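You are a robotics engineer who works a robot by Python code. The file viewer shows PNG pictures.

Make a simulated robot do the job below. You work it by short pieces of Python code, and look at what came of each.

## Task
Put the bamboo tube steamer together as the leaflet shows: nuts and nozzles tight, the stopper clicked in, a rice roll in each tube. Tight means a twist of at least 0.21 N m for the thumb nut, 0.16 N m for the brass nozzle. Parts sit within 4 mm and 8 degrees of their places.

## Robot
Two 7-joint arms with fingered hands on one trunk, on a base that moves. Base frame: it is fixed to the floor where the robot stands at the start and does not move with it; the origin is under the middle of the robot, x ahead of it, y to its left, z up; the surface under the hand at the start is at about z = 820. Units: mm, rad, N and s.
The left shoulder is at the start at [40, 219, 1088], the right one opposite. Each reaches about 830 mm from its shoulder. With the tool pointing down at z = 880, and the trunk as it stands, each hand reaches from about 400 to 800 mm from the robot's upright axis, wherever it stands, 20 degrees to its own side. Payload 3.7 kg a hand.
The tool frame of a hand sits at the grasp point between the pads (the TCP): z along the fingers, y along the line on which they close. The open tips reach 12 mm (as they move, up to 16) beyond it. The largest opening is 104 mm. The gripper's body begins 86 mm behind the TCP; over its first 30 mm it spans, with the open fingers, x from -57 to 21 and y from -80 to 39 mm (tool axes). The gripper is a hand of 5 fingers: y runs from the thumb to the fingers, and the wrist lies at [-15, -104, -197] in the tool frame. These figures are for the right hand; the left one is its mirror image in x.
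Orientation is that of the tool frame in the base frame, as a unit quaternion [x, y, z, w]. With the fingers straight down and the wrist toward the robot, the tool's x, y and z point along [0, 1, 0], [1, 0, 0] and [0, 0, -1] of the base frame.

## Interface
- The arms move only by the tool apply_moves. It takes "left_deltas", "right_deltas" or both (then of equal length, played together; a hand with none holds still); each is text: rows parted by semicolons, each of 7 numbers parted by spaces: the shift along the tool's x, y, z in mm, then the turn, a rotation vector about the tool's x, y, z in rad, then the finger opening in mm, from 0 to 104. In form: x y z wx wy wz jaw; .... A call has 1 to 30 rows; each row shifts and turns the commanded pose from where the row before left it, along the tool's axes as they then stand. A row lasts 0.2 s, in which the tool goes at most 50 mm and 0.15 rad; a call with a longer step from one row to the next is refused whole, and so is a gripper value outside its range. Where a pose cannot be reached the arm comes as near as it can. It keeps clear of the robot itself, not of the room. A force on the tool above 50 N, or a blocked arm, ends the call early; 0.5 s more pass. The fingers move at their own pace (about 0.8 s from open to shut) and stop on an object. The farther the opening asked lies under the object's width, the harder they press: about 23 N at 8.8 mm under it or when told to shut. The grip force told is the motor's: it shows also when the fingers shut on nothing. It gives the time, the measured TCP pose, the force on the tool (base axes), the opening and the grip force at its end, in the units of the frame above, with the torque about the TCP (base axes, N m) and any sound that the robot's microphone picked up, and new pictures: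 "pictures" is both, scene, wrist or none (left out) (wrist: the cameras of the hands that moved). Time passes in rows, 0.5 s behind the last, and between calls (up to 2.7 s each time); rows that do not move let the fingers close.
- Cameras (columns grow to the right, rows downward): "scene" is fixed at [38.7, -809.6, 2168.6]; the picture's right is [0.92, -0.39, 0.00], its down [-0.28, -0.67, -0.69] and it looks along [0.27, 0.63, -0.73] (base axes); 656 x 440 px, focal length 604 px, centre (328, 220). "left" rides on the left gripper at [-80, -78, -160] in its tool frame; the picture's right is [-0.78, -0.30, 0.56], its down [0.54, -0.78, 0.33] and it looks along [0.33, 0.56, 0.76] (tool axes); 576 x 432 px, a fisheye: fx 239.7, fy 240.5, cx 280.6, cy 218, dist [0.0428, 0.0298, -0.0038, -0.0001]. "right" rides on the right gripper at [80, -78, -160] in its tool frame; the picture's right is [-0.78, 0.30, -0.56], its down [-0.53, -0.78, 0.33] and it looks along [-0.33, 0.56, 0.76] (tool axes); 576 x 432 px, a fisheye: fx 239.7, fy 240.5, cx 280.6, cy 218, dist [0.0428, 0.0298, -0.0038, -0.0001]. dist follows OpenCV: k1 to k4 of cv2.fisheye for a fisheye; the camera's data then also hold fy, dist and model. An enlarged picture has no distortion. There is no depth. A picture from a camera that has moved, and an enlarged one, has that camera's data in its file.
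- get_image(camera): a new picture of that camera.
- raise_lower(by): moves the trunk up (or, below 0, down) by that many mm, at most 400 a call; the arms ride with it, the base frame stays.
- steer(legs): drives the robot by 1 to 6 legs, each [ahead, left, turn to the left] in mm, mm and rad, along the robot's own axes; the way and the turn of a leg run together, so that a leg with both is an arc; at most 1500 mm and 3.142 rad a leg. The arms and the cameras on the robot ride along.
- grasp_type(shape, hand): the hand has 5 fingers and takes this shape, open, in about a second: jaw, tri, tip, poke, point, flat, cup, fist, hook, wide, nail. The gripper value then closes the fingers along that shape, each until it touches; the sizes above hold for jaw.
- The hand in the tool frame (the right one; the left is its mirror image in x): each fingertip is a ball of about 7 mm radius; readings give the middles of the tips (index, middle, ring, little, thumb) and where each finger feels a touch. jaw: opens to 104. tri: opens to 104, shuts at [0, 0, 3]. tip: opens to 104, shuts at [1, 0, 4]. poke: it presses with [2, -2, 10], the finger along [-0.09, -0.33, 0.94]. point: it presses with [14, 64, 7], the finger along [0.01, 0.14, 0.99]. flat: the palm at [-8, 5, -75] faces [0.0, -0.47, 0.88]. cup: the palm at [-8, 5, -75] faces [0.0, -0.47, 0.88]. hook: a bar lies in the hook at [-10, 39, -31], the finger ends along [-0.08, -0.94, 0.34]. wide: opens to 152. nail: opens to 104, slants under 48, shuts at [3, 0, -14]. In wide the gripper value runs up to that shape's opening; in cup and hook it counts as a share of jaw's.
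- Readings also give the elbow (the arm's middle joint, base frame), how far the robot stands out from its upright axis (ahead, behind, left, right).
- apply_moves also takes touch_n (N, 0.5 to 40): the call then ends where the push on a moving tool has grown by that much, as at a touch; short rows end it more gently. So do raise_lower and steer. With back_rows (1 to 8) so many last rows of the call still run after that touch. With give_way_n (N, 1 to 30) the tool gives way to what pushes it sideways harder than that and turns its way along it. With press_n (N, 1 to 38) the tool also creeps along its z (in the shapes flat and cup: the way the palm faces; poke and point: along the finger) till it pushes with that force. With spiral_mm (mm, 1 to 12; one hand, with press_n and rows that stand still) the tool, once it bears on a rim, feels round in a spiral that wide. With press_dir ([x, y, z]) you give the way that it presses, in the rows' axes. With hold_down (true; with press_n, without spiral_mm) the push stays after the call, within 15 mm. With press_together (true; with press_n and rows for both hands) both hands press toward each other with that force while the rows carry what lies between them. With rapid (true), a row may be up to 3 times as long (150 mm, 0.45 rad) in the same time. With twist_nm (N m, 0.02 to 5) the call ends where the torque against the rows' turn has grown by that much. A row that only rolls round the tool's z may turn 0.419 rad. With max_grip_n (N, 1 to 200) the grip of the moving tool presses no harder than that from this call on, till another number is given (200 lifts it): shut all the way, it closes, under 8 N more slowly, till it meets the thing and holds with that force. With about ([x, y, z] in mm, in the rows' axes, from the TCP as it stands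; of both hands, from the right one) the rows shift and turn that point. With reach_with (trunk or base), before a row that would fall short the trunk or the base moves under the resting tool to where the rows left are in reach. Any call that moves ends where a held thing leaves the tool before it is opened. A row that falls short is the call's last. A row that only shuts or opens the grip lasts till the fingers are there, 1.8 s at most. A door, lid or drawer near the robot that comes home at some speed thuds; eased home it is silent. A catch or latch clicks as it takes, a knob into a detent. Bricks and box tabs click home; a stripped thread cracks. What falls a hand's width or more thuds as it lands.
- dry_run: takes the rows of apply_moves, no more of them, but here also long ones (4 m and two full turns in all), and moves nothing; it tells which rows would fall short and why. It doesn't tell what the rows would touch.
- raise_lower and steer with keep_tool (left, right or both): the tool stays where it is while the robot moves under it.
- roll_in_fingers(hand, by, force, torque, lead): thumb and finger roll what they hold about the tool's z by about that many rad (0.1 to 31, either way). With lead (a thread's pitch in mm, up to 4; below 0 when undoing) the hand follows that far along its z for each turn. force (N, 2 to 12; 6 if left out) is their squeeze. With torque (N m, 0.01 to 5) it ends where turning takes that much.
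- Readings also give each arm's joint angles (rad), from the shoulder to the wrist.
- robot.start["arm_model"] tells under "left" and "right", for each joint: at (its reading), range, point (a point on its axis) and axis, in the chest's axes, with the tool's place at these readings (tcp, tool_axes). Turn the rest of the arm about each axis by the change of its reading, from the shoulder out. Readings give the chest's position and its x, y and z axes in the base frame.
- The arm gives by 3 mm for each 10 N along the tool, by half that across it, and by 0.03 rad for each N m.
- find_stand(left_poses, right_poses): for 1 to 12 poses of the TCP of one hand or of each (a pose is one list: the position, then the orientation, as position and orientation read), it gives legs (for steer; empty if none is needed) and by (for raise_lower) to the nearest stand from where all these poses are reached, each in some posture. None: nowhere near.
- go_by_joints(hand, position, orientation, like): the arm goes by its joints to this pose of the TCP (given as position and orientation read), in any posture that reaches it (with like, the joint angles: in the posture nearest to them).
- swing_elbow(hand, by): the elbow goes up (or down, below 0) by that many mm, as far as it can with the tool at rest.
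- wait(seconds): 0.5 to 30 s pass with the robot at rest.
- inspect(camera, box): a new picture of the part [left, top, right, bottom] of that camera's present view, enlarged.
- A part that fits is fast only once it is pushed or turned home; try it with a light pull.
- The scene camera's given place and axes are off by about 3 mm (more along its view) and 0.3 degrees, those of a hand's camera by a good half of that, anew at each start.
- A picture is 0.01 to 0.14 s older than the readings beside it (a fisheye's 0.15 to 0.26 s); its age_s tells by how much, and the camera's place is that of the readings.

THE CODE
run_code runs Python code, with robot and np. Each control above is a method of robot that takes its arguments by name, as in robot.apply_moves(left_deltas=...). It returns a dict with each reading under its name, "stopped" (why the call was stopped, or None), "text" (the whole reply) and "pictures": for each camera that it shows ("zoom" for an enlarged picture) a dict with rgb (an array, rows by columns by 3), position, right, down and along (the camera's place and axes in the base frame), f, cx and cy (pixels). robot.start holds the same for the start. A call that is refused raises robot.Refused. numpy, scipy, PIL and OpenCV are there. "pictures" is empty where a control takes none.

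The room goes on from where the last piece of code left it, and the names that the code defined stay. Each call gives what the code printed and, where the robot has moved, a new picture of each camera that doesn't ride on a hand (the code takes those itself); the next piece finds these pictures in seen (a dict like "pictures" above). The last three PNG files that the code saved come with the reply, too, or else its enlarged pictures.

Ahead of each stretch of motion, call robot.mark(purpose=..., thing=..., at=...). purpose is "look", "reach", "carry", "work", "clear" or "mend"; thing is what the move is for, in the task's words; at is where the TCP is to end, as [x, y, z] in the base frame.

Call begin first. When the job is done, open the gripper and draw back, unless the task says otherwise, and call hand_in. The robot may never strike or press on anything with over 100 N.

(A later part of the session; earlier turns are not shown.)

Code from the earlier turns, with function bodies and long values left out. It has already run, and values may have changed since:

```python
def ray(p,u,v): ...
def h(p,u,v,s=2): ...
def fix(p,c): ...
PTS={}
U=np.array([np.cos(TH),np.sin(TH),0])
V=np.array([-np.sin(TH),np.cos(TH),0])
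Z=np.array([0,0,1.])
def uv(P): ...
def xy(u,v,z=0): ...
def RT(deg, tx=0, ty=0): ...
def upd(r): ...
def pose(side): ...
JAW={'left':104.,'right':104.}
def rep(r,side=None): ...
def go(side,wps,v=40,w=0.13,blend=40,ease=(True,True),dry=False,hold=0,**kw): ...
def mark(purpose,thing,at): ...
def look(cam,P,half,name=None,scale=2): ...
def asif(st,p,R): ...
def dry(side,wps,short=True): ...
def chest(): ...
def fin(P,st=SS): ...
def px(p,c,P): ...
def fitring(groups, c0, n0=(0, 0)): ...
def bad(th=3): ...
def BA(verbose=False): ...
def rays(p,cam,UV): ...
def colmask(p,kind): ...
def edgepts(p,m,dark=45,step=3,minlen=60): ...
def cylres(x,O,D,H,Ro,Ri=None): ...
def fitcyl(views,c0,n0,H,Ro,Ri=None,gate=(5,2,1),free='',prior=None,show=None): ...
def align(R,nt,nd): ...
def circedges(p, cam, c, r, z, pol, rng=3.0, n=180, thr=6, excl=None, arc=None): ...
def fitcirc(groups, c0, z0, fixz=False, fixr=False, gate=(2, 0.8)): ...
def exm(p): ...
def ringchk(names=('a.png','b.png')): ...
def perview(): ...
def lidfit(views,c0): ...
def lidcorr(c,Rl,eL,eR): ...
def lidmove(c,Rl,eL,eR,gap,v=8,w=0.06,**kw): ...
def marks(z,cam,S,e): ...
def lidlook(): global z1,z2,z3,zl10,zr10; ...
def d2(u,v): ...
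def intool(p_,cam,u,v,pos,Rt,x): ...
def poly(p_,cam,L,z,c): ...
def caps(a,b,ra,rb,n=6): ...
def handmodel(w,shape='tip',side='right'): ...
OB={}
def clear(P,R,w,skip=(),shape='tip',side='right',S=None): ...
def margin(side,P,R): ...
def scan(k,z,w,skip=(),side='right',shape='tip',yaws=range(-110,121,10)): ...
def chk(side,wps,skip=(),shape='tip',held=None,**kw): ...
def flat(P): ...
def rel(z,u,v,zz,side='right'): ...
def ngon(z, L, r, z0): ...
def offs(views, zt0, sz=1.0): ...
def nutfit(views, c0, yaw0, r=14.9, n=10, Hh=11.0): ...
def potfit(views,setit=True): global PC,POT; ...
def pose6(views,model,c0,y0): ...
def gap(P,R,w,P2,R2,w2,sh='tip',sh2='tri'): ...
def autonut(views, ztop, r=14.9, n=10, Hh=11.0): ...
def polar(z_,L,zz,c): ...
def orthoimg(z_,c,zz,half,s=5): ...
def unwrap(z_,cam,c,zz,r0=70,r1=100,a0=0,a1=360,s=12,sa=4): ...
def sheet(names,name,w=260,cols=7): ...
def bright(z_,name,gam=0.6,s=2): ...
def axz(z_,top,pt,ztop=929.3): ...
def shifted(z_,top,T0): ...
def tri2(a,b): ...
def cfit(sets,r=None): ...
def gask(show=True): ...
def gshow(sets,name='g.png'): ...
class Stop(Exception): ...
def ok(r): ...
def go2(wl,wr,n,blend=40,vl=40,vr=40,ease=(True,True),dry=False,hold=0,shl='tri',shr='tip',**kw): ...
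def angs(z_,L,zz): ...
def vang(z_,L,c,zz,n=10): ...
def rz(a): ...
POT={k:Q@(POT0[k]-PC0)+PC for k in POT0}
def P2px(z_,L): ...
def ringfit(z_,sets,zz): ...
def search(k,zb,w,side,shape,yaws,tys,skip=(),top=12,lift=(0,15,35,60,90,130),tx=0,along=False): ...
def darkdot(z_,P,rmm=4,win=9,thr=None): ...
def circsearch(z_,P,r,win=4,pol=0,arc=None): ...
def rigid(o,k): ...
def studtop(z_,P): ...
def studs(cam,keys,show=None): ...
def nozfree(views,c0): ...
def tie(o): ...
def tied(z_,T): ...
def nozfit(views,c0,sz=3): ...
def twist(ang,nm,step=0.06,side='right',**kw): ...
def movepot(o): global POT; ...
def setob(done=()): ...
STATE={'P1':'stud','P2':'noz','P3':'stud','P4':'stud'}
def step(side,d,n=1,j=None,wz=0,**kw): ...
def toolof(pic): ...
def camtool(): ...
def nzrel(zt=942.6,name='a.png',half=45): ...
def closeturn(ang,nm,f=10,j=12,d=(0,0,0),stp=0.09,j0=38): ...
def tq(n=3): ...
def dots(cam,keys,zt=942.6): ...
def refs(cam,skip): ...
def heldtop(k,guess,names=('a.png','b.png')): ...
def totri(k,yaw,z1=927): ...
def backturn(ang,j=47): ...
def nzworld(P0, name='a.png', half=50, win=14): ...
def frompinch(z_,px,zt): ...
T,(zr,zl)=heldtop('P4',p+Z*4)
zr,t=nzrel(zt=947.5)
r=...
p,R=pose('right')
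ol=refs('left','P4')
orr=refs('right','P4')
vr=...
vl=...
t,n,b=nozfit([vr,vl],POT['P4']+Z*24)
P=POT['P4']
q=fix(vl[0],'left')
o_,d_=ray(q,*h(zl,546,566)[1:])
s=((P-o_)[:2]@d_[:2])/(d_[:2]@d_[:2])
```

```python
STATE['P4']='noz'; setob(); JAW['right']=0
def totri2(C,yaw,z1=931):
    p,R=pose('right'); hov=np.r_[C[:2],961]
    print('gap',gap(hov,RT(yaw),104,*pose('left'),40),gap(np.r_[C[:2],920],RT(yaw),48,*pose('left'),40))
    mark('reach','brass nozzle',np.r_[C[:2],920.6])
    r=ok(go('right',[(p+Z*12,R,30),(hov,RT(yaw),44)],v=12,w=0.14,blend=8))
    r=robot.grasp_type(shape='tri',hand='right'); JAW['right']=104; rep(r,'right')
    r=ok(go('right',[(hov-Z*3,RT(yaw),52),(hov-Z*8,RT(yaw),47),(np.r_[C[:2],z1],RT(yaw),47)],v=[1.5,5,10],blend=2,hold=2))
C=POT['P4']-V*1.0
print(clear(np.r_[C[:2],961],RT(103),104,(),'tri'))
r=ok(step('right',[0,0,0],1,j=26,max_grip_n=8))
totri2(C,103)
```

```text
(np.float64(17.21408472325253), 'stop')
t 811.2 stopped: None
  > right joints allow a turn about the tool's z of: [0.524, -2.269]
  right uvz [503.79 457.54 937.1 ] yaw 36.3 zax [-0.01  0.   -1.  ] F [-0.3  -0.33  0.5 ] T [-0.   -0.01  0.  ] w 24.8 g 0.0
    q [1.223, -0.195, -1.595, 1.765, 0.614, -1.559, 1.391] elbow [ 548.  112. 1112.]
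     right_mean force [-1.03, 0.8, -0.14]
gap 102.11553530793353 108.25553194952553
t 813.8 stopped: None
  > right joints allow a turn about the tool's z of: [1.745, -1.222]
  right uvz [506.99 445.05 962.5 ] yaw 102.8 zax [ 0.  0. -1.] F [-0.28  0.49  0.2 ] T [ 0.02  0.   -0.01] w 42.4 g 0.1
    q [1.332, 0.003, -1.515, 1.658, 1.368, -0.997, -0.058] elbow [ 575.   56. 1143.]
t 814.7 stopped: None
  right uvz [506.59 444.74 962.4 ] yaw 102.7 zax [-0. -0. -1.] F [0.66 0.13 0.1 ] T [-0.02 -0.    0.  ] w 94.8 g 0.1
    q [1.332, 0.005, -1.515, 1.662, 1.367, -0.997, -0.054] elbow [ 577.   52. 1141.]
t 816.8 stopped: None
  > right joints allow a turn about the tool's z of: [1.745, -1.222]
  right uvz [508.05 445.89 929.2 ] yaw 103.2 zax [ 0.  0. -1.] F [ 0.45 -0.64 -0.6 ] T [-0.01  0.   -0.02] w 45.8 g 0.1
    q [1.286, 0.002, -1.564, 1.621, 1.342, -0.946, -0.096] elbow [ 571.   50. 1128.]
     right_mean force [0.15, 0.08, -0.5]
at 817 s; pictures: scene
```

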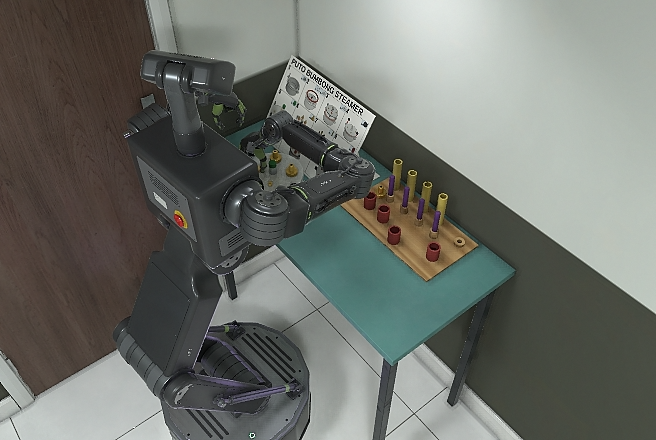

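```python
zr,t=nzrel(zt=943.2)
print(refs('right','P4'))
print(dots('right',('P4',)))
```

```text
nozzle axis world [506.19 444.42 943.29] tool [ 3.16 -0.38  3.5 ] camTCP [509.18 445.51 929.37]
   right P3 [509.52 363.12 918.6 ] d [ 0.06 -1.28  0.  ] r 4.82 e 0.03
   right dot P1 [588.13 447.64 942.6 ] d [-1.38 -1.38  0.  ]
   right dot P2 [590.98 365.91 942.6 ] d [-0.54 -0.7   0.  ]
{'P3': array([394.8 , 485.39, 918.6 ]), 'P1': array([448.14, 587.75, 918.62]), 'P2': array([472.59, 509.71, 918.6 ])}
   right dot P4 [506.46 444.86 942.6 ] d [-0.69 -1.97  0.  ]
{'P4': array([370.14, 563.38, 918.6 ])}
at 817 s; pictures: a.png
```

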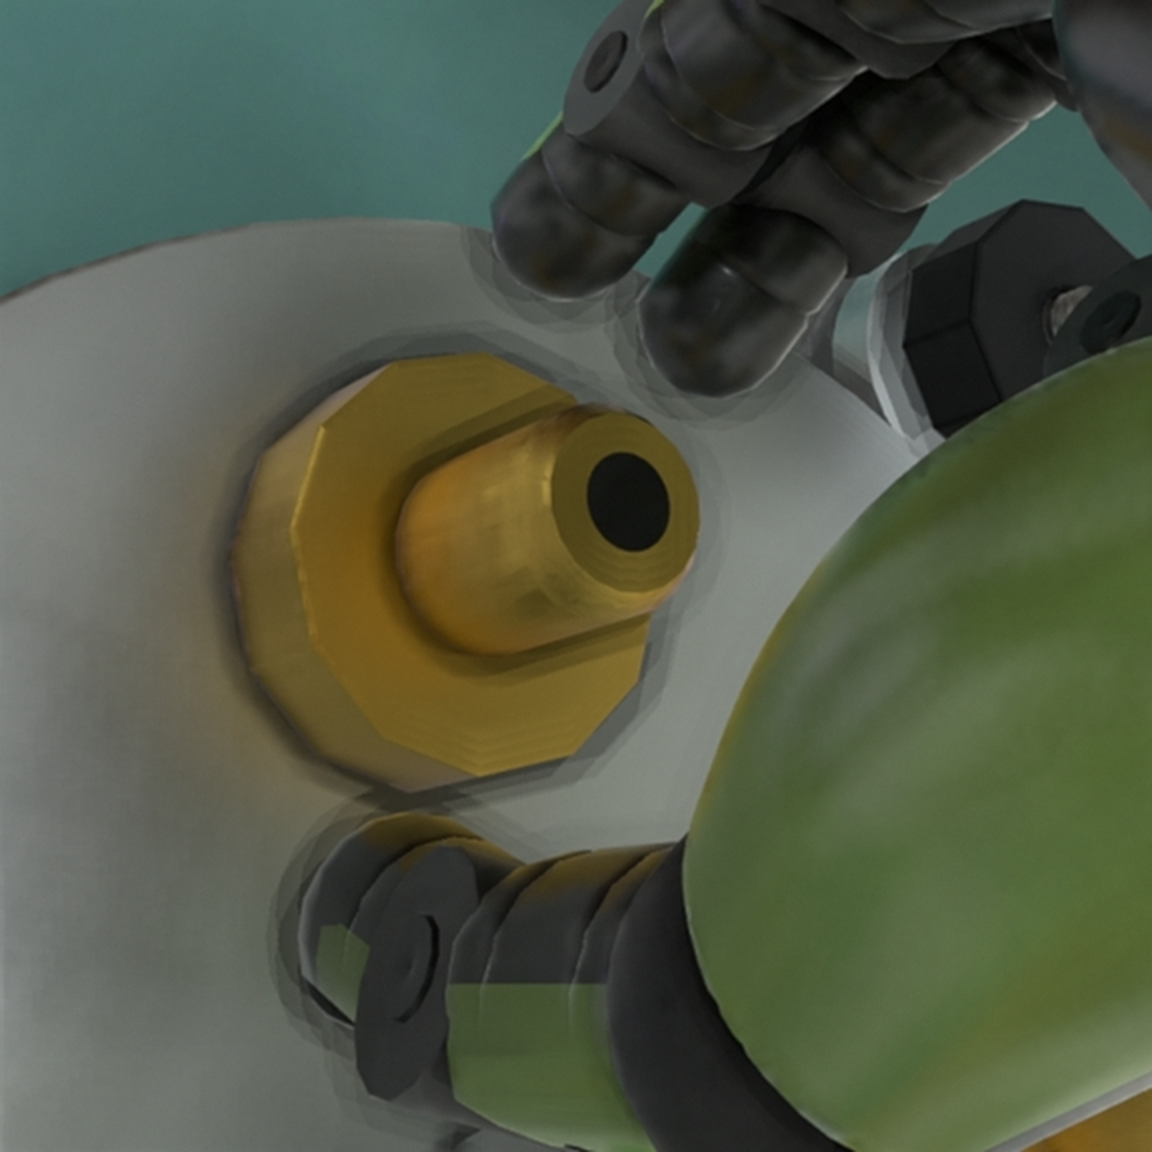

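```python
r=robot.apply_moves(right_deltas='1.3 -0.4 3 0 0 0 47;1.2 -0.4 3 0 0 0 47;0 0 1.5 0 0 0 47;0 0 0.7 0 0 0 47;0 0 0 0 0 0 47;0 0 0 0 0 0 47'); ok(rep(r,'right'))
zr,t=nzrel(zt=943.0)
```

```text
t 818.4 stopped: None
  > right joints allow a turn about the tool's z of: [1.745, -1.222]
  right uvz [505.39 446.01 920.7 ] yaw 103.2 zax [ 0.  0. -1.] F [-0.13 -0.48  0.6 ] T [0.   0.   0.01] w 45.8 g 0.0
    q [1.271, 0.005, -1.576, 1.627, 1.323, -0.935, -0.091] elbow [ 570.   52. 1122.]
     right_mean force [0.18, 0.03, 0.25]
   nozzle axis world [503.67 443.17 943.67] tool [ 0.8  -0.32  3.5 ] camTCP [504.38 443.66 922.03]
at 818 s; pictures: scene, a.png
```

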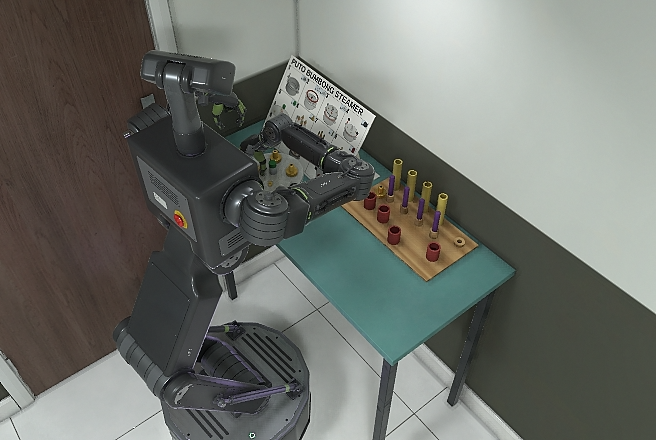

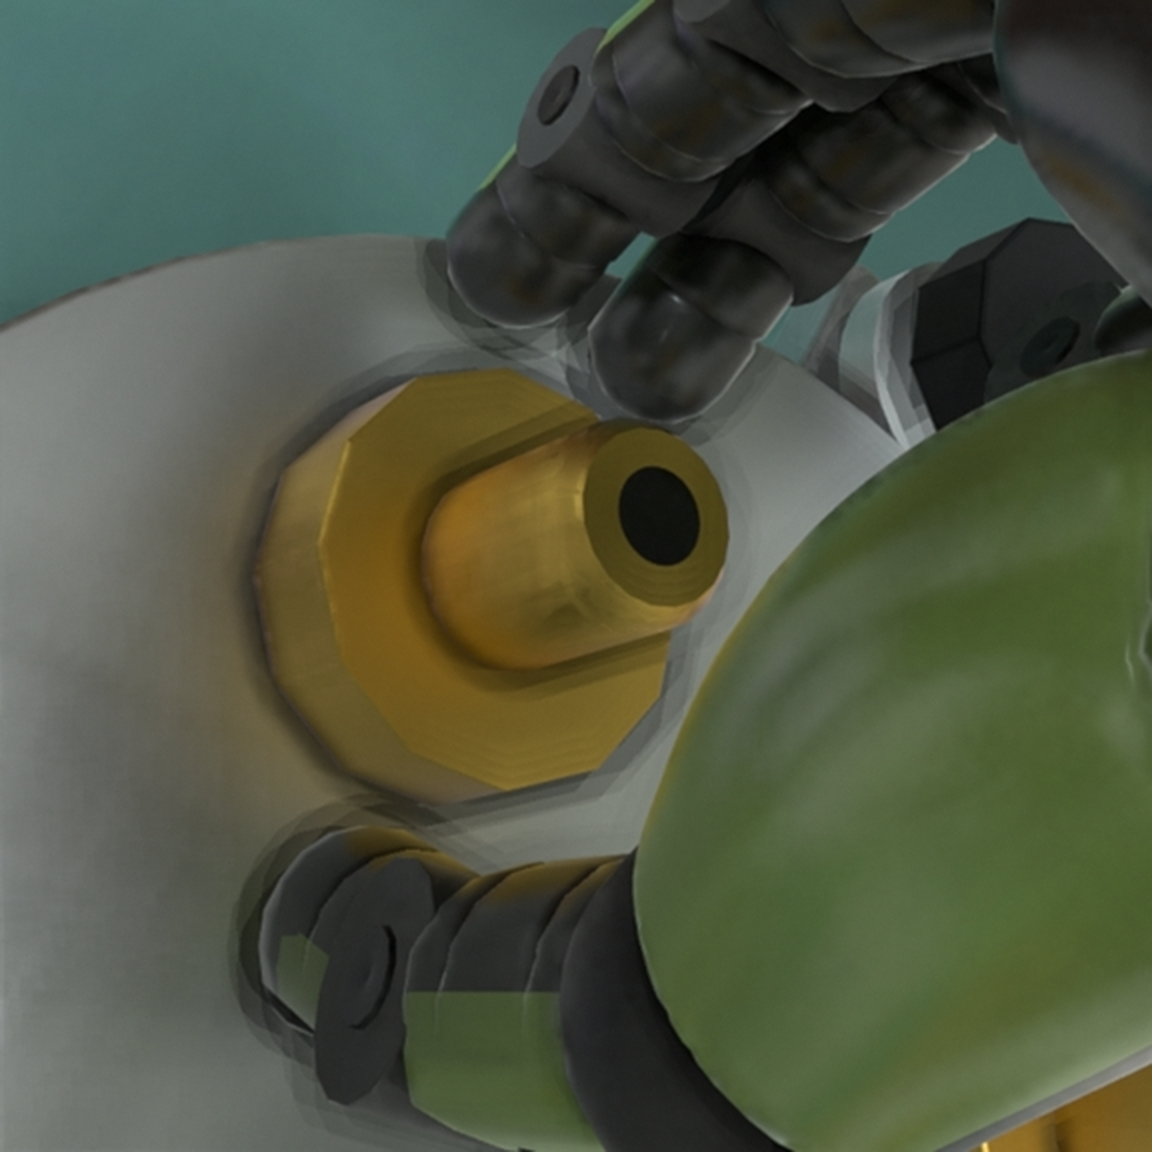

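```python
mark('work','brass nozzle',pose('right')[0])
r=closeturn(1.2,0.24,f=10,d=(0.2,-0.6,0),stp=0.1)
zr,t=nzrel(); zl2=look('left',POT['P4']+Z*2,30,'b.png')
```

```text
t 823.0 stopped: stopped in row 13 (right hand): the torque grew by the amount asked; the commanded pose is now the measured one
  > right joints allow a turn about the tool's z of: [0.873, -2.094]
  > stopped in row 13 (right hand): the torque grew by the amount asked; the commanded pose is now the measured one
  right uvz [508.22 443.88 921.8 ] yaw 53.7 zax [-0.01 -0.   -1.  ] F [ 1.66 -1.5   0.9 ] T [-0.01  0.02  0.26] w 30.4 g 9.7
    q [1.182, -0.066, -1.578, 1.822, 0.642, -1.351, 1.068] elbow [ 554.   73. 1094.]
     right_touch [[7.6, 18.5, 4.0], [-6.5, 16.7, 2.3], None, None, [0.3, -16.7, 3.2]]
    tips [[8.8, 22.7, 3.6], [-10.2, 20.2, 2.7], [-25.8, -4.9, -65.3], [-37.1, -5.1, -71.1], [-2.5, -22.2, 3.1]] None
   nozzle axis world [506.82 446.53 942.98] tool [2.87 1.26 3.51] camTCP [508.41 443.82 922.55]
at 823 s; pictures: scene, a.png, b.png
```

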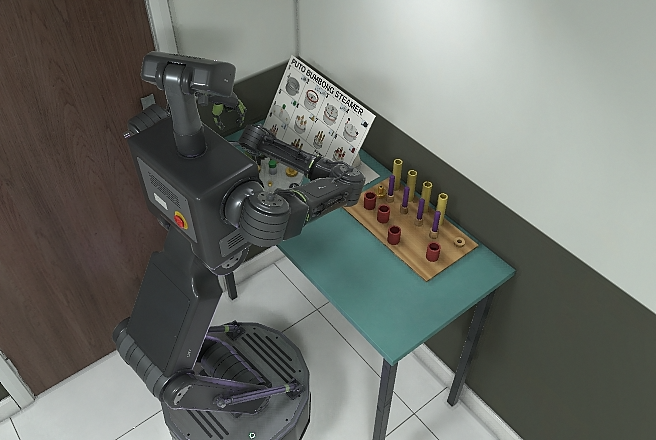

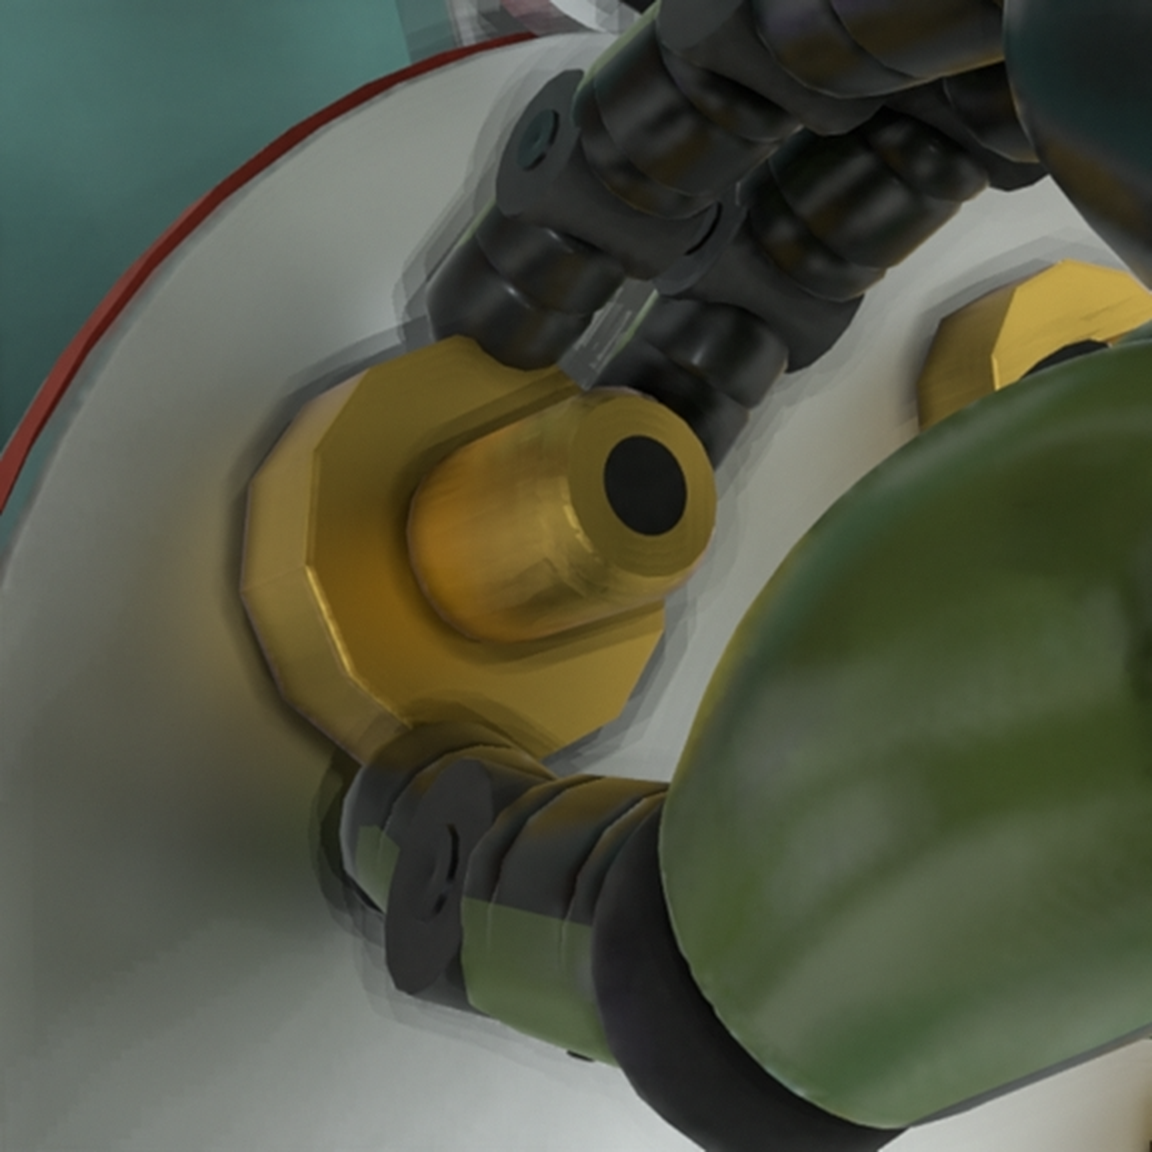

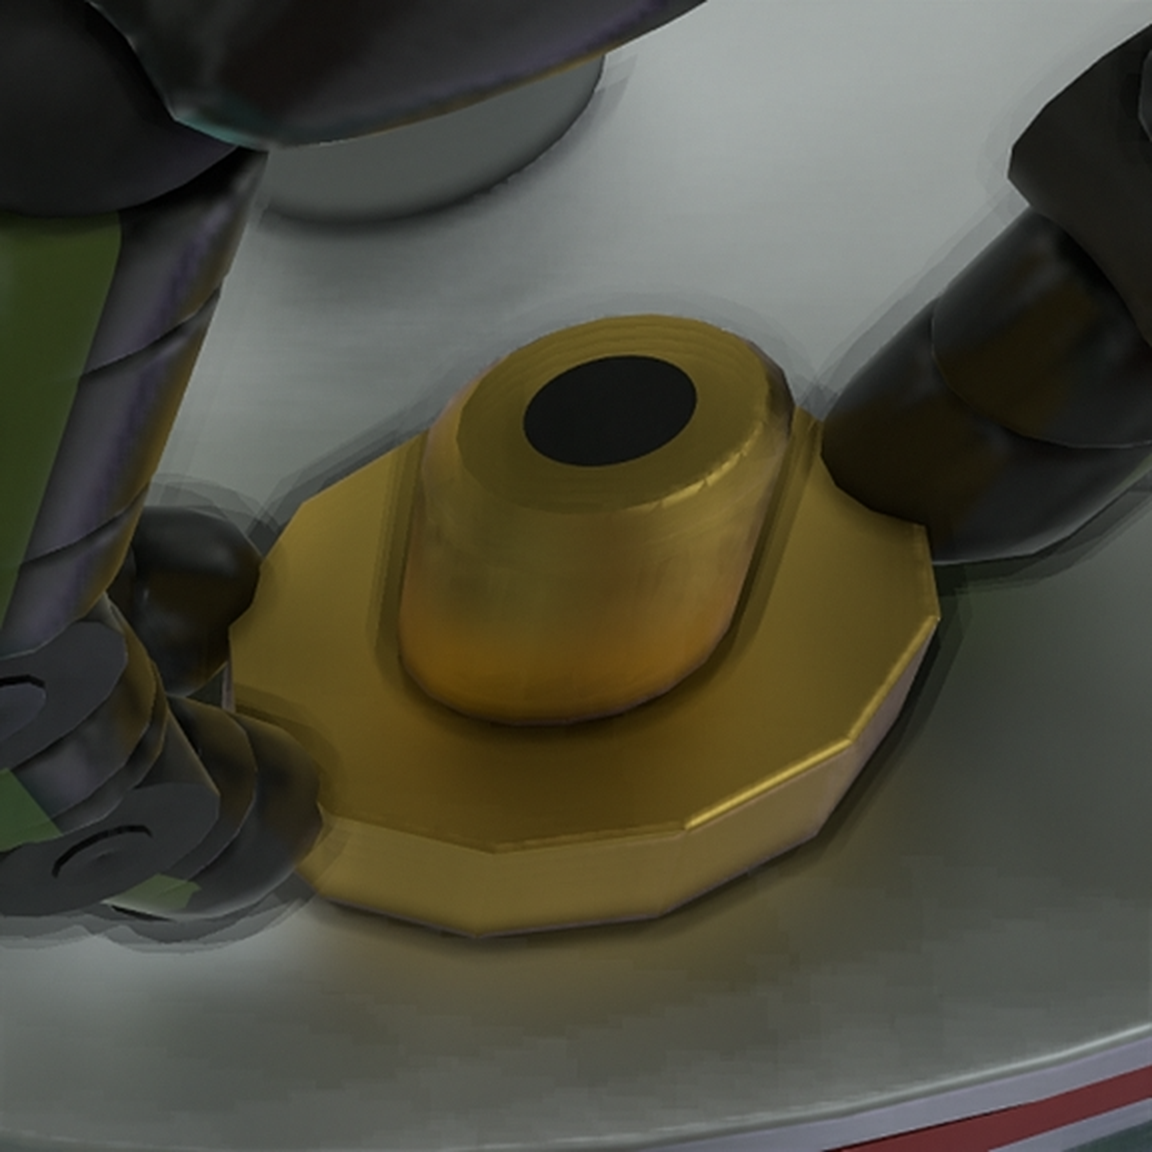

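```python
mark('clear','brass nozzle',pose('right')[0]+Z*55)
r=ok(step('right',[1.8,0.6,0],1,j=46,max_grip_n=8))
p,R=pose('right')
r=ok(go('right',[(p+Z*28,R,48),(xy(530,400,982),RT(56),70)],v=22,blend=15))
r=robot.grasp_type(shape='tip',hand='right'); JAW['right']=104; rep(r,'right')
```

```text
t 823.6 stopped: None
  > right joints allow a turn about the tool's z of: [0.873, -2.094]
  right uvz [506.47 444.67 921.  ] yaw 53.6 zax [-0.01  0.   -1.  ] F [ 0.24 -0.27  0.1 ] T [0.01 0.02 0.04] w 34.1 g 0.1
    q [1.18, -0.072, -1.58, 1.82, 0.641, -1.354, 1.073] elbow [ 553.   76. 1095.]
     right_touch [None, None, None, None, [0.0, -18.0, 3.0]]
t 825.2 stopped: None
  > right joints allow a turn about the tool's z of: [1.571, -2.443]
  right uvz [529.06 400.9  982.2 ] yaw 56.2 zax [ 0.  0. -1.] F [-0.73 -0.01  0.3 ] T [ 0.    0.01 -0.03] w 67.4 g 0.0
    q [1.272, 0.073, -1.442, 1.974, 0.799, -1.407, 0.969] elbow [ 573.   32. 1123.]
t 826.1 stopped: None
  right uvz [529.14 401.19 982.  ] yaw 56.2 zax [ 0.  0. -1.] F [-0.77  0.21 -0.7 ] T [0.01 0.02 0.01] w 90.8 g 0.2
    q [1.272, 0.073, -1.442, 1.974, 0.798, -1.408, 0.969] elbow [ 572.   30. 1124.]
at 826 s; pictures: scene
```

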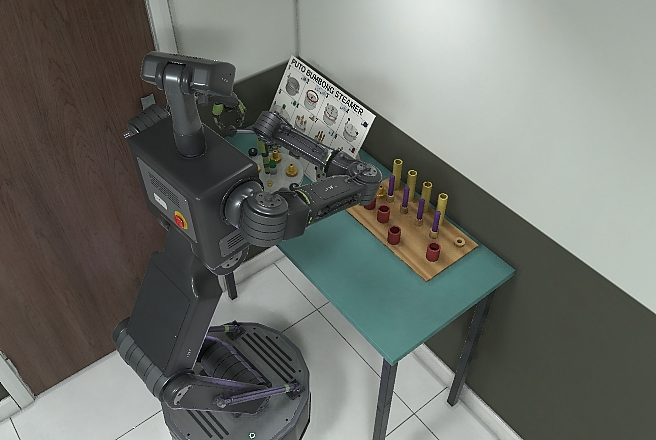

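```python
def dotray(cam,k,zt=942.6):
    P=np.r_[POT[k][:2],zt]; z_=look(cam,P,16); dd=darkdot(z_,P,win=8)
    return None if dd is None else ray(fix(z_,cam),*h(z_,*dd)[1:])
def meet(rs):
    A=sum(np.eye(3)-np.outer(d_,d_) for o_,d_ in rs); bb=sum((np.eye(3)-np.outer(d_,d_))@o_ for o_,d_ in rs); P=np.linalg.solve(A,bb)
    return P,max(np.linalg.norm(np.cross(P-o_,d_)) for o_,d_ in rs)
for k in('P1','P2','P4'):
    rs=[x for x in(dotray('left',k),dotray('right',k)) if x is not None]
    if len(rs)==2: P,e=meet(rs); print(k,uv(P),'%.2f'%e)
    else: print(k,'one view')
print(dots('left',('P1','P2','P4')),dots('right',('P1','P2','P4')),studs('left',('P3',)),studs('right',('P3',)))
a=look('left',POT['P4']+Z*2,30,'a.png')
search('N1',855,27,'right','tip',range(20,101,5),(-35,-30,-25,-20,-15,-10,0))
search('N1',855,27,'right','tip',range(-110,20,10),(-25,-15,0,15,25))
```

```text
P1 [587.22 448.49 943.13] 0.10
P2 one view
P4 [505.2  445.62 943.16] 0.18
   left dot P1 [587.77 448.12 942.6 ] d [-1.74 -0.89  0.  ]
   left dot P2 [590.65 365.69 942.6 ] d [-0.87 -0.92  0.  ]
   left dot P4 [505.21 445.32 942.6 ] d [-1.94 -1.51  0.  ]
   right dot P1 [587.54 448.65 942.6 ] d [-1.97 -0.37  0.  ]
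   right P2 no dot
   right dot P4 [505.63 445.81 942.6 ] d [-1.52 -1.01  0.  ]
   left P3 [508.36 362.58 918.6 ] d [-1.11 -1.82  0.  ] r 4.81 e 0.04
   right P3 [508.71 363.79 918.6 ] d [-0.76 -0.61  0.  ] r 4.75 e 0.05
{'P1': array([447.67, 588.12, 918.62]), 'P2': array([472.33, 509.41, 918.6 ]), 'P4': array([368.81, 563.49, 918.6 ])} {'P1': array([447.3 , 588.57, 918.62]), 'P4': array([369.09, 564.08, 918.6 ])} {'P3': array([393.82, 484.56, 918.6 ])} {'P3': array([393.83, 485.81, 918.6 ])}
N1 right 6.0 cupR1 y60 t-25 m0.82 | 5.0 T1 y60 t-20 m0.79 | 4.9 S1 y55 t-25 m0.82 | 4.5 cupR1 y65 t-30 m0.80 | 4.4 cupR1 y65 t-25 m0.81 | 4.3 cupR1 y65 t-20 m0.78 | 3.9 T1 y55 t-20 m0.80 | 3.7 S1 y60 t-30 m0.80 | 3.6 S1 y50 t-25 m0.82 | 3.3 S1 y40 t-20 m0.80 | 3.2 T1 y50 t-20 m0.80 | 3.1 T1 y45 t-20 m0.80
N1 right
at 826 s; pictures: a.png
```

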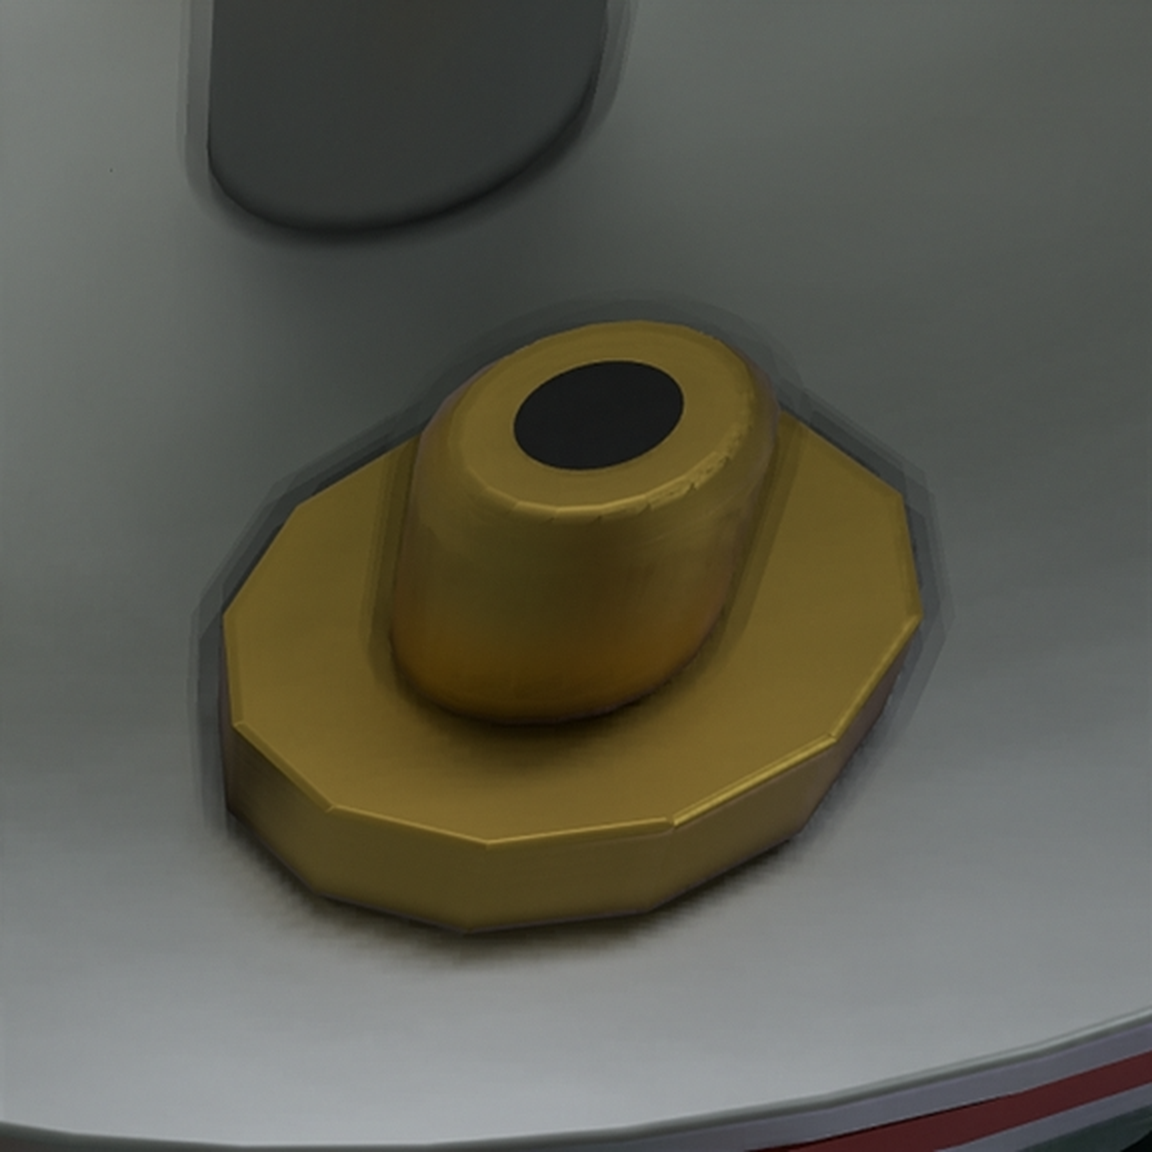

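```python
ol=dots('left',('P1','P2','P4')); ol.update(studs('left',('P3',)))
N1=PTS['N1']; best=[]
for w in (25,):
  S=handmodel(w)
  for y in range(48,72,3):
    for ty in range(-32,-14,2):
      for tx in (-8,-4,0,4,8):
        R_=RT(y,tx,ty); P=np.r_[N1[:2],856]-R_@np.array([0.3,0,3.5])
        c=min(clear(P+Z*dz,R_,w,('N1',),S=S) for dz in (0,15,35,60,90,130)); best.append((round(c[0],1),c[1],y,tx,ty))
best.sort(reverse=True); print(best[:12]); print([b for b in best if b[3]==0][:6])
print({k:(uv(OB[k][0][0]).round(1),OB[k][0][1]) for k in('R1','cupR1','S1','T1')})
```

```text
left dot P1 [587.77 448.12 942.6 ] d [-1.74 -0.9   0.  ]
   left dot P2 [590.64 365.7  942.6 ] d [-0.88 -0.92  0.  ]
   left dot P4 [505.21 445.32 942.6 ] d [-1.94 -1.5   0.  ]
   left P3 [508.36 362.59 918.6 ] d [-1.1  -1.81  0.  ] r 4.81 e 0.04
[(np.float64(6.8), 'S1', 57, 0, -24), (np.float64(6.6), 'cupR1', 60, 0, -26), (np.float64(6.5), 'cupR1', 60, 0, -22), (np.float64(6.5), 'cupR1', 60, 0, -24), (np.float64(6.4), 'leaf', 60, 4, -22), (np.float64(6.4), 'T1', 57, 0, -22), (np.float64(6.2), 'cupR1', 63, 4, -22), (np.float64(6.1), 'cupR1', 60, -4, -22), (np.float64(6.1), 'T1', 63, 4, -20), (np.float64(6.0), 'leaf', 63, 4, -24), (np.float64(6.0), 'cupR1', 66, 8, -18), (np.float64(6.0), 'S1', 54, 0, -24)]
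[(np.float64(6.8), 'S1', 57, 0, -24), (np.float64(6.6), 'cupR1', 60, 0, -26), (np.float64(6.5), 'cupR1', 60, 0, -22), (np.float64(6.5), 'cupR1', 60, 0, -24), (np.float64(6.4), 'T1', 57, 0, -22), (np.float64(6.0), 'S1', 54, 0, -24)]
{'R1': (array([808. , 150.4, 930. ]), 7.8), 'cupR1': (array([808. , 150.4, 853. ]), 13), 'S1': (array([740.6, 169.8, 875.2]), 18.4), 'T1': (array([858.5, 180.8, 939.4]), 13.5)}
at 826 s; pictures: 1319_zoom.png, 1321_zoom.png, 1323_zoom.png
```

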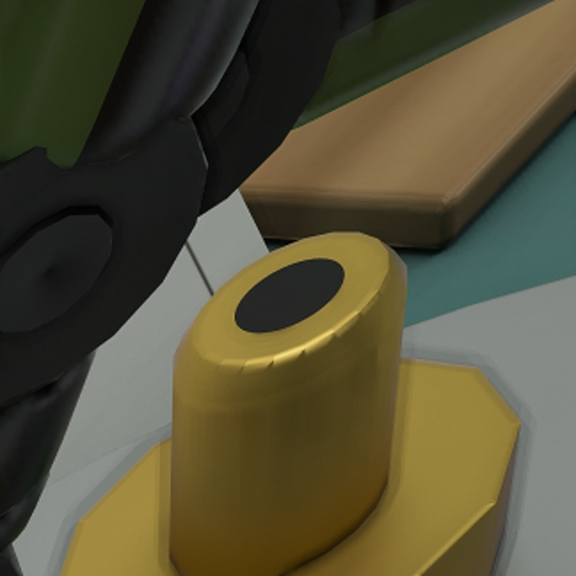

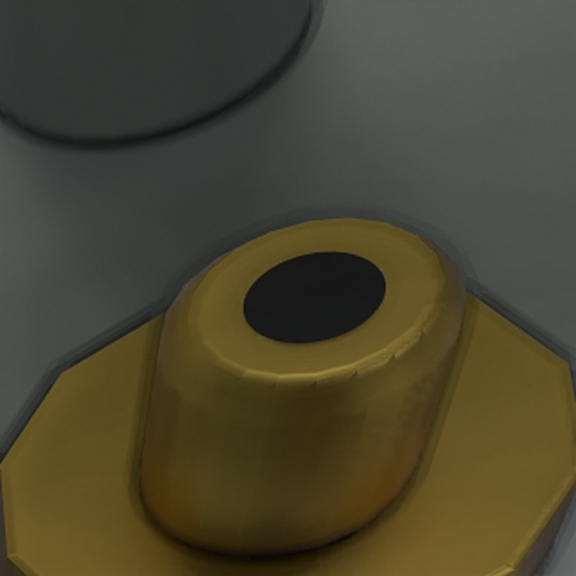

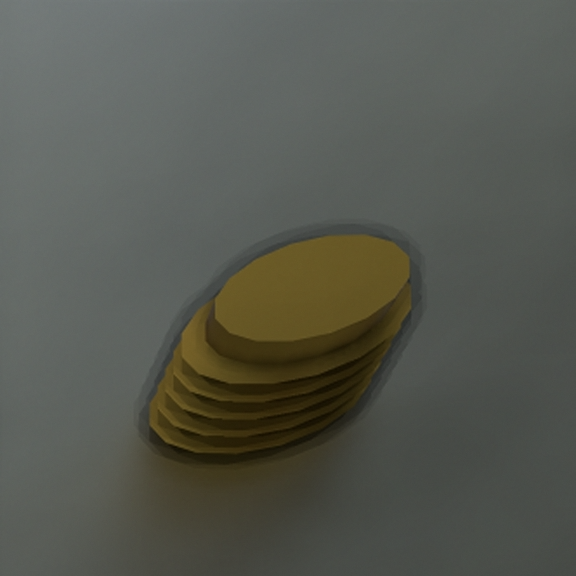

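```python
movepot({k:ol[k]+(xy(1.1,0.6,0)-xy(0,0,0)) for k in ol}); setob()
R1_=RT(58,0,-24); G1=np.r_[N1[:2],856]-R1_@np.array([0.3,0,3.5])
wps=[(xy(680,215,995),RT(58,0,-14),45),(G1+Z*125-V*4-U*8,R1_,25),(G1+Z*80,R1_,25)]
chk('right',wps,('N1',),blend=20)
for dz in (110,90,70,50,30,15,0): print(dz,clear(G1+Z*dz,R1_,25,('N1',)))
go('right',wps,v=[45,35,16],blend=20,dry=True)
```

```text
pot turned 0.55 {'P1': array([588.8, 448.7, 918.6]), 'P2': array([591.6, 366.3, 918.6]), 'P3': array([509.6, 363.3, 918.6]), 'P4': array([506.5, 445.7, 918.6]), 'NK': array([548.9, 406.5, 934.4]), 'sL': array([544.9, 514.2, 929.3]), 'sR': array([553.3, 302.7, 929.2])}
clearance (np.float64(10.5769786670668), 'leaf', array([800., 187., 939.]))
110 (np.float64(11.776401857683723), 'leaf')
90 (np.float64(11.20645683532617), 'leaf')
70 (np.float64(9.213764881160767), 'leaf')
50 (np.float64(9.259171405722984), 'leaf')
30 (np.float64(11.0543265537443), 'T1')
15 (np.float64(8.756060213610098), 'T1')
0 (np.float64(7.083790461531798), 'S1')
13 rows; every row is in reach
right fingertips at the last pose, as now bent (base frame): [[739.0, 449.0, 938.0], [710.0, 392.0, 985.0], [719.0, 386.0, 1001.0], [726.0, 383.0, 1011.0], [704.0, 335.0, 939.0]]
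at 826 s; pictures: scene
```

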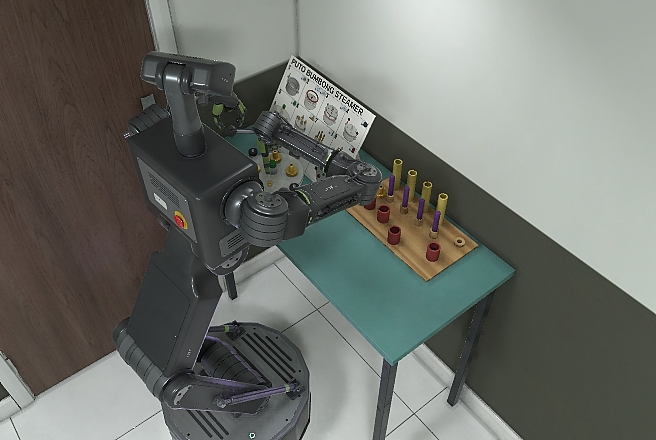

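```python
wps=[(xy(680,210,995),RT(58,0,-14),40),(G1+Z*125-V*10-U*10,R1_,25),(G1+Z*80-V*3-U*2,R1_,25)]
chk('right',wps,('N1',),blend=20)
mark('reach','brass nozzle',G1)
r=ok(go('right',wps,v=[45,30,14],blend=20,hold=2))
zr,d=nzworld(N1,half=90)
c=look('scene',N1+Z*60,110,'c.png')
```

```text
clearance (np.float64(12.465125631556258), 'R1', array([798., 184., 939.]))
t 829.5 stopped: None
  > right joints allow a turn about the tool's z of: [2.443, -2.094]
  right uvz [798.14 183.33 939.5 ] yaw 57.9 zax [ 0.34 -0.22 -0.91] F [ 0.11 -0.34 -0.8 ] T [-0.    0.02 -0.02] w 23.8 g 0.1
    q [1.297, 0.593, -1.473, 1.653, 0.817, -0.958, 0.185] elbow [ 550. -130. 1141.]
     right_mean force [0.26, 0.02, -0.17]
   top world [801.59 186.38 864.1 ] from pinch [  0.83   3.64 -72.53] camTCP [799.8  183.36 939.95]
at 830 s; pictures: scene, a.png, c.png
```

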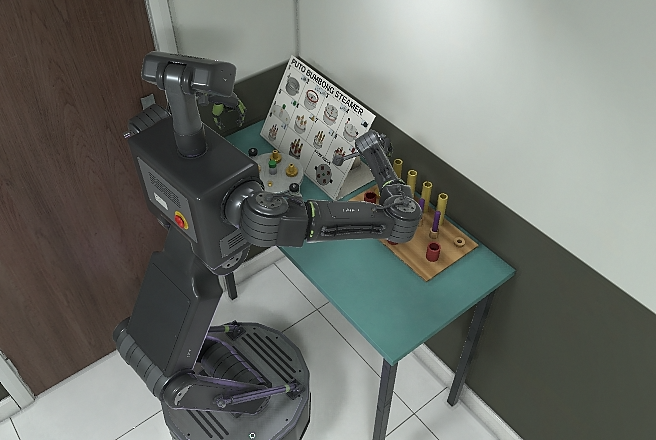

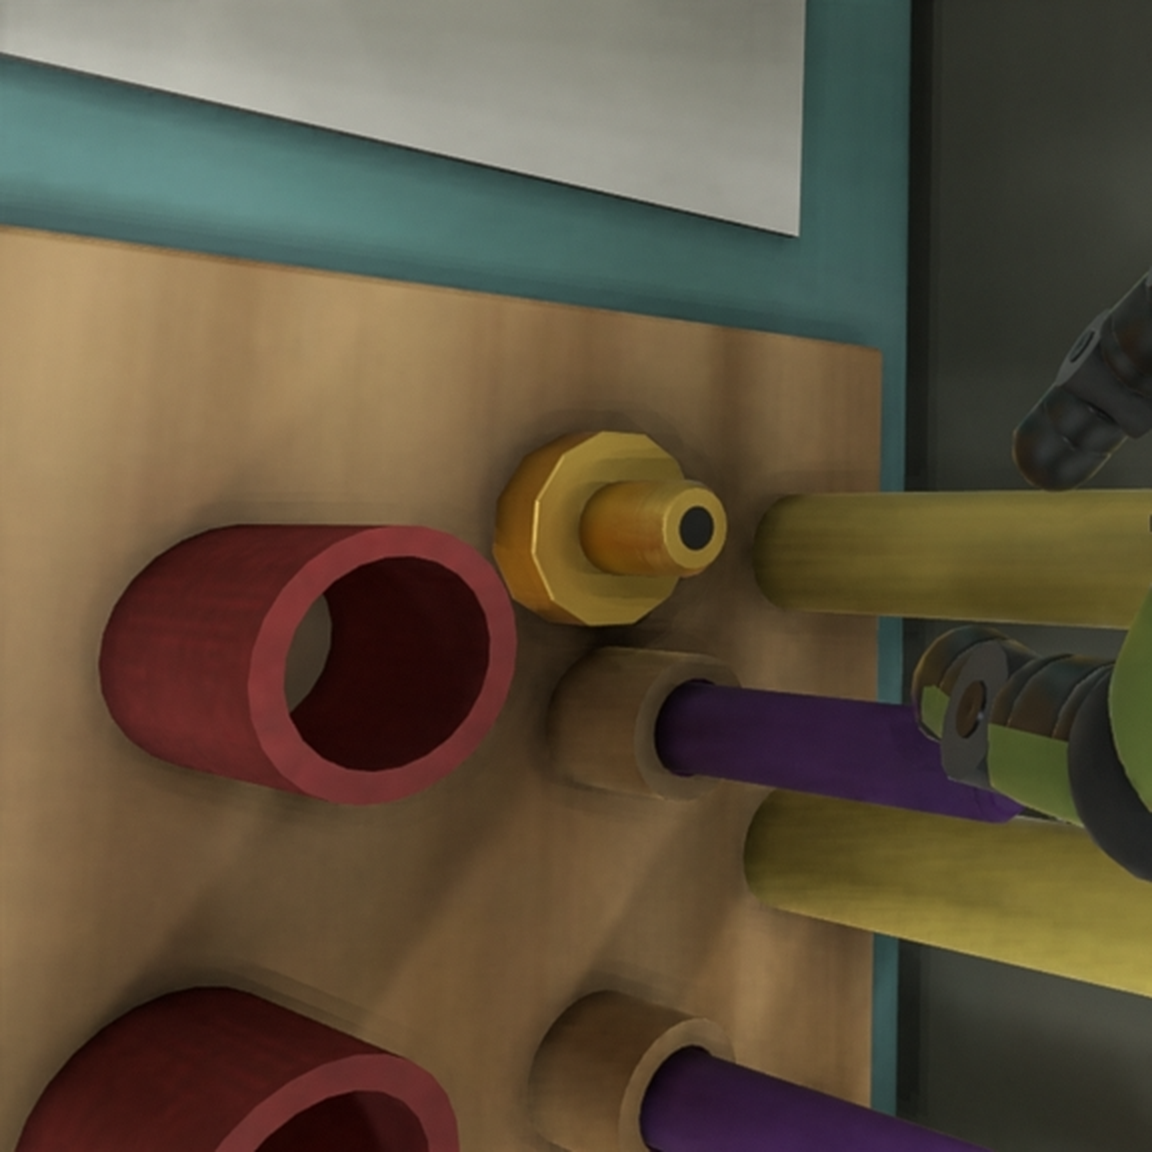

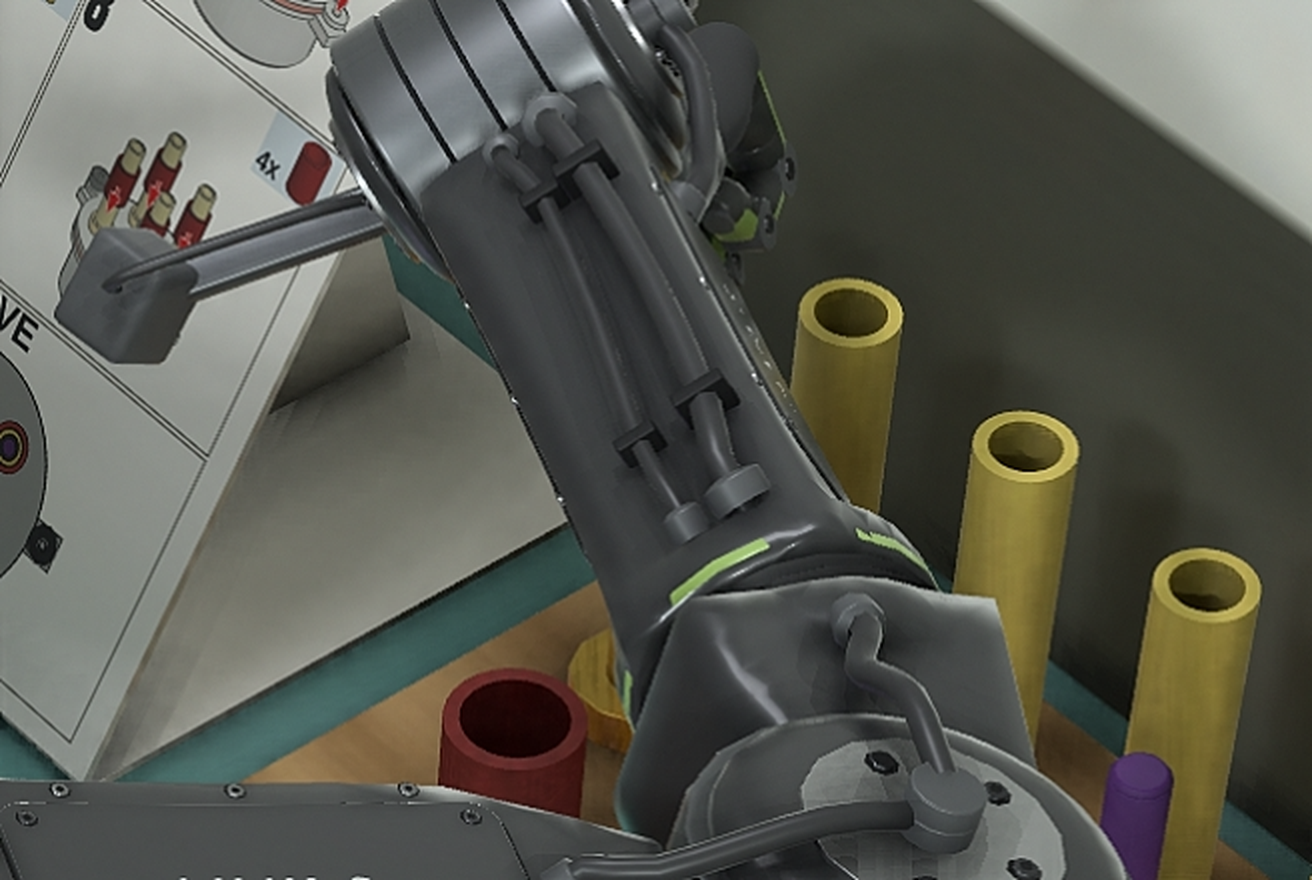

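```python
N1[2]=863.0
p,R=pose('right'); tgt=p+np.r_[d[:2],0]+U*0.8
r=ok(go('right',[(np.r_[(0.7*tgt+0.3*p)[:2],p[2]-22],R,25),(np.r_[tgt[:2],p[2]-40],R,25),(np.r_[tgt[:2],p[2]-57],R,25)],v=11,blend=8,hold=2))
zr,d=nzworld(N1,half=60)
```

```text
t 831.8 stopped: None
  > right joints allow a turn about the tool's z of: [2.793, -1.745]
  right uvz [799.47 187.01 883.6 ] yaw 57.9 zax [ 0.34 -0.22 -0.92] F [-0.7   0.09 -0.9 ] T [-0.   -0.01  0.01] w 23.9 g 0.0
    q [1.213, 0.56, -1.517, 1.574, 0.717, -0.862, 0.222] elbow [ 548. -120. 1116.]
     right_mean force [0.24, -0.16, -0.24]
   top world [801.82 185.37 862.97] from pinch [  0.57  -0.   -17.25] camTCP [800.29 185.98 883.54]
at 832 s; pictures: scene, a.png
```

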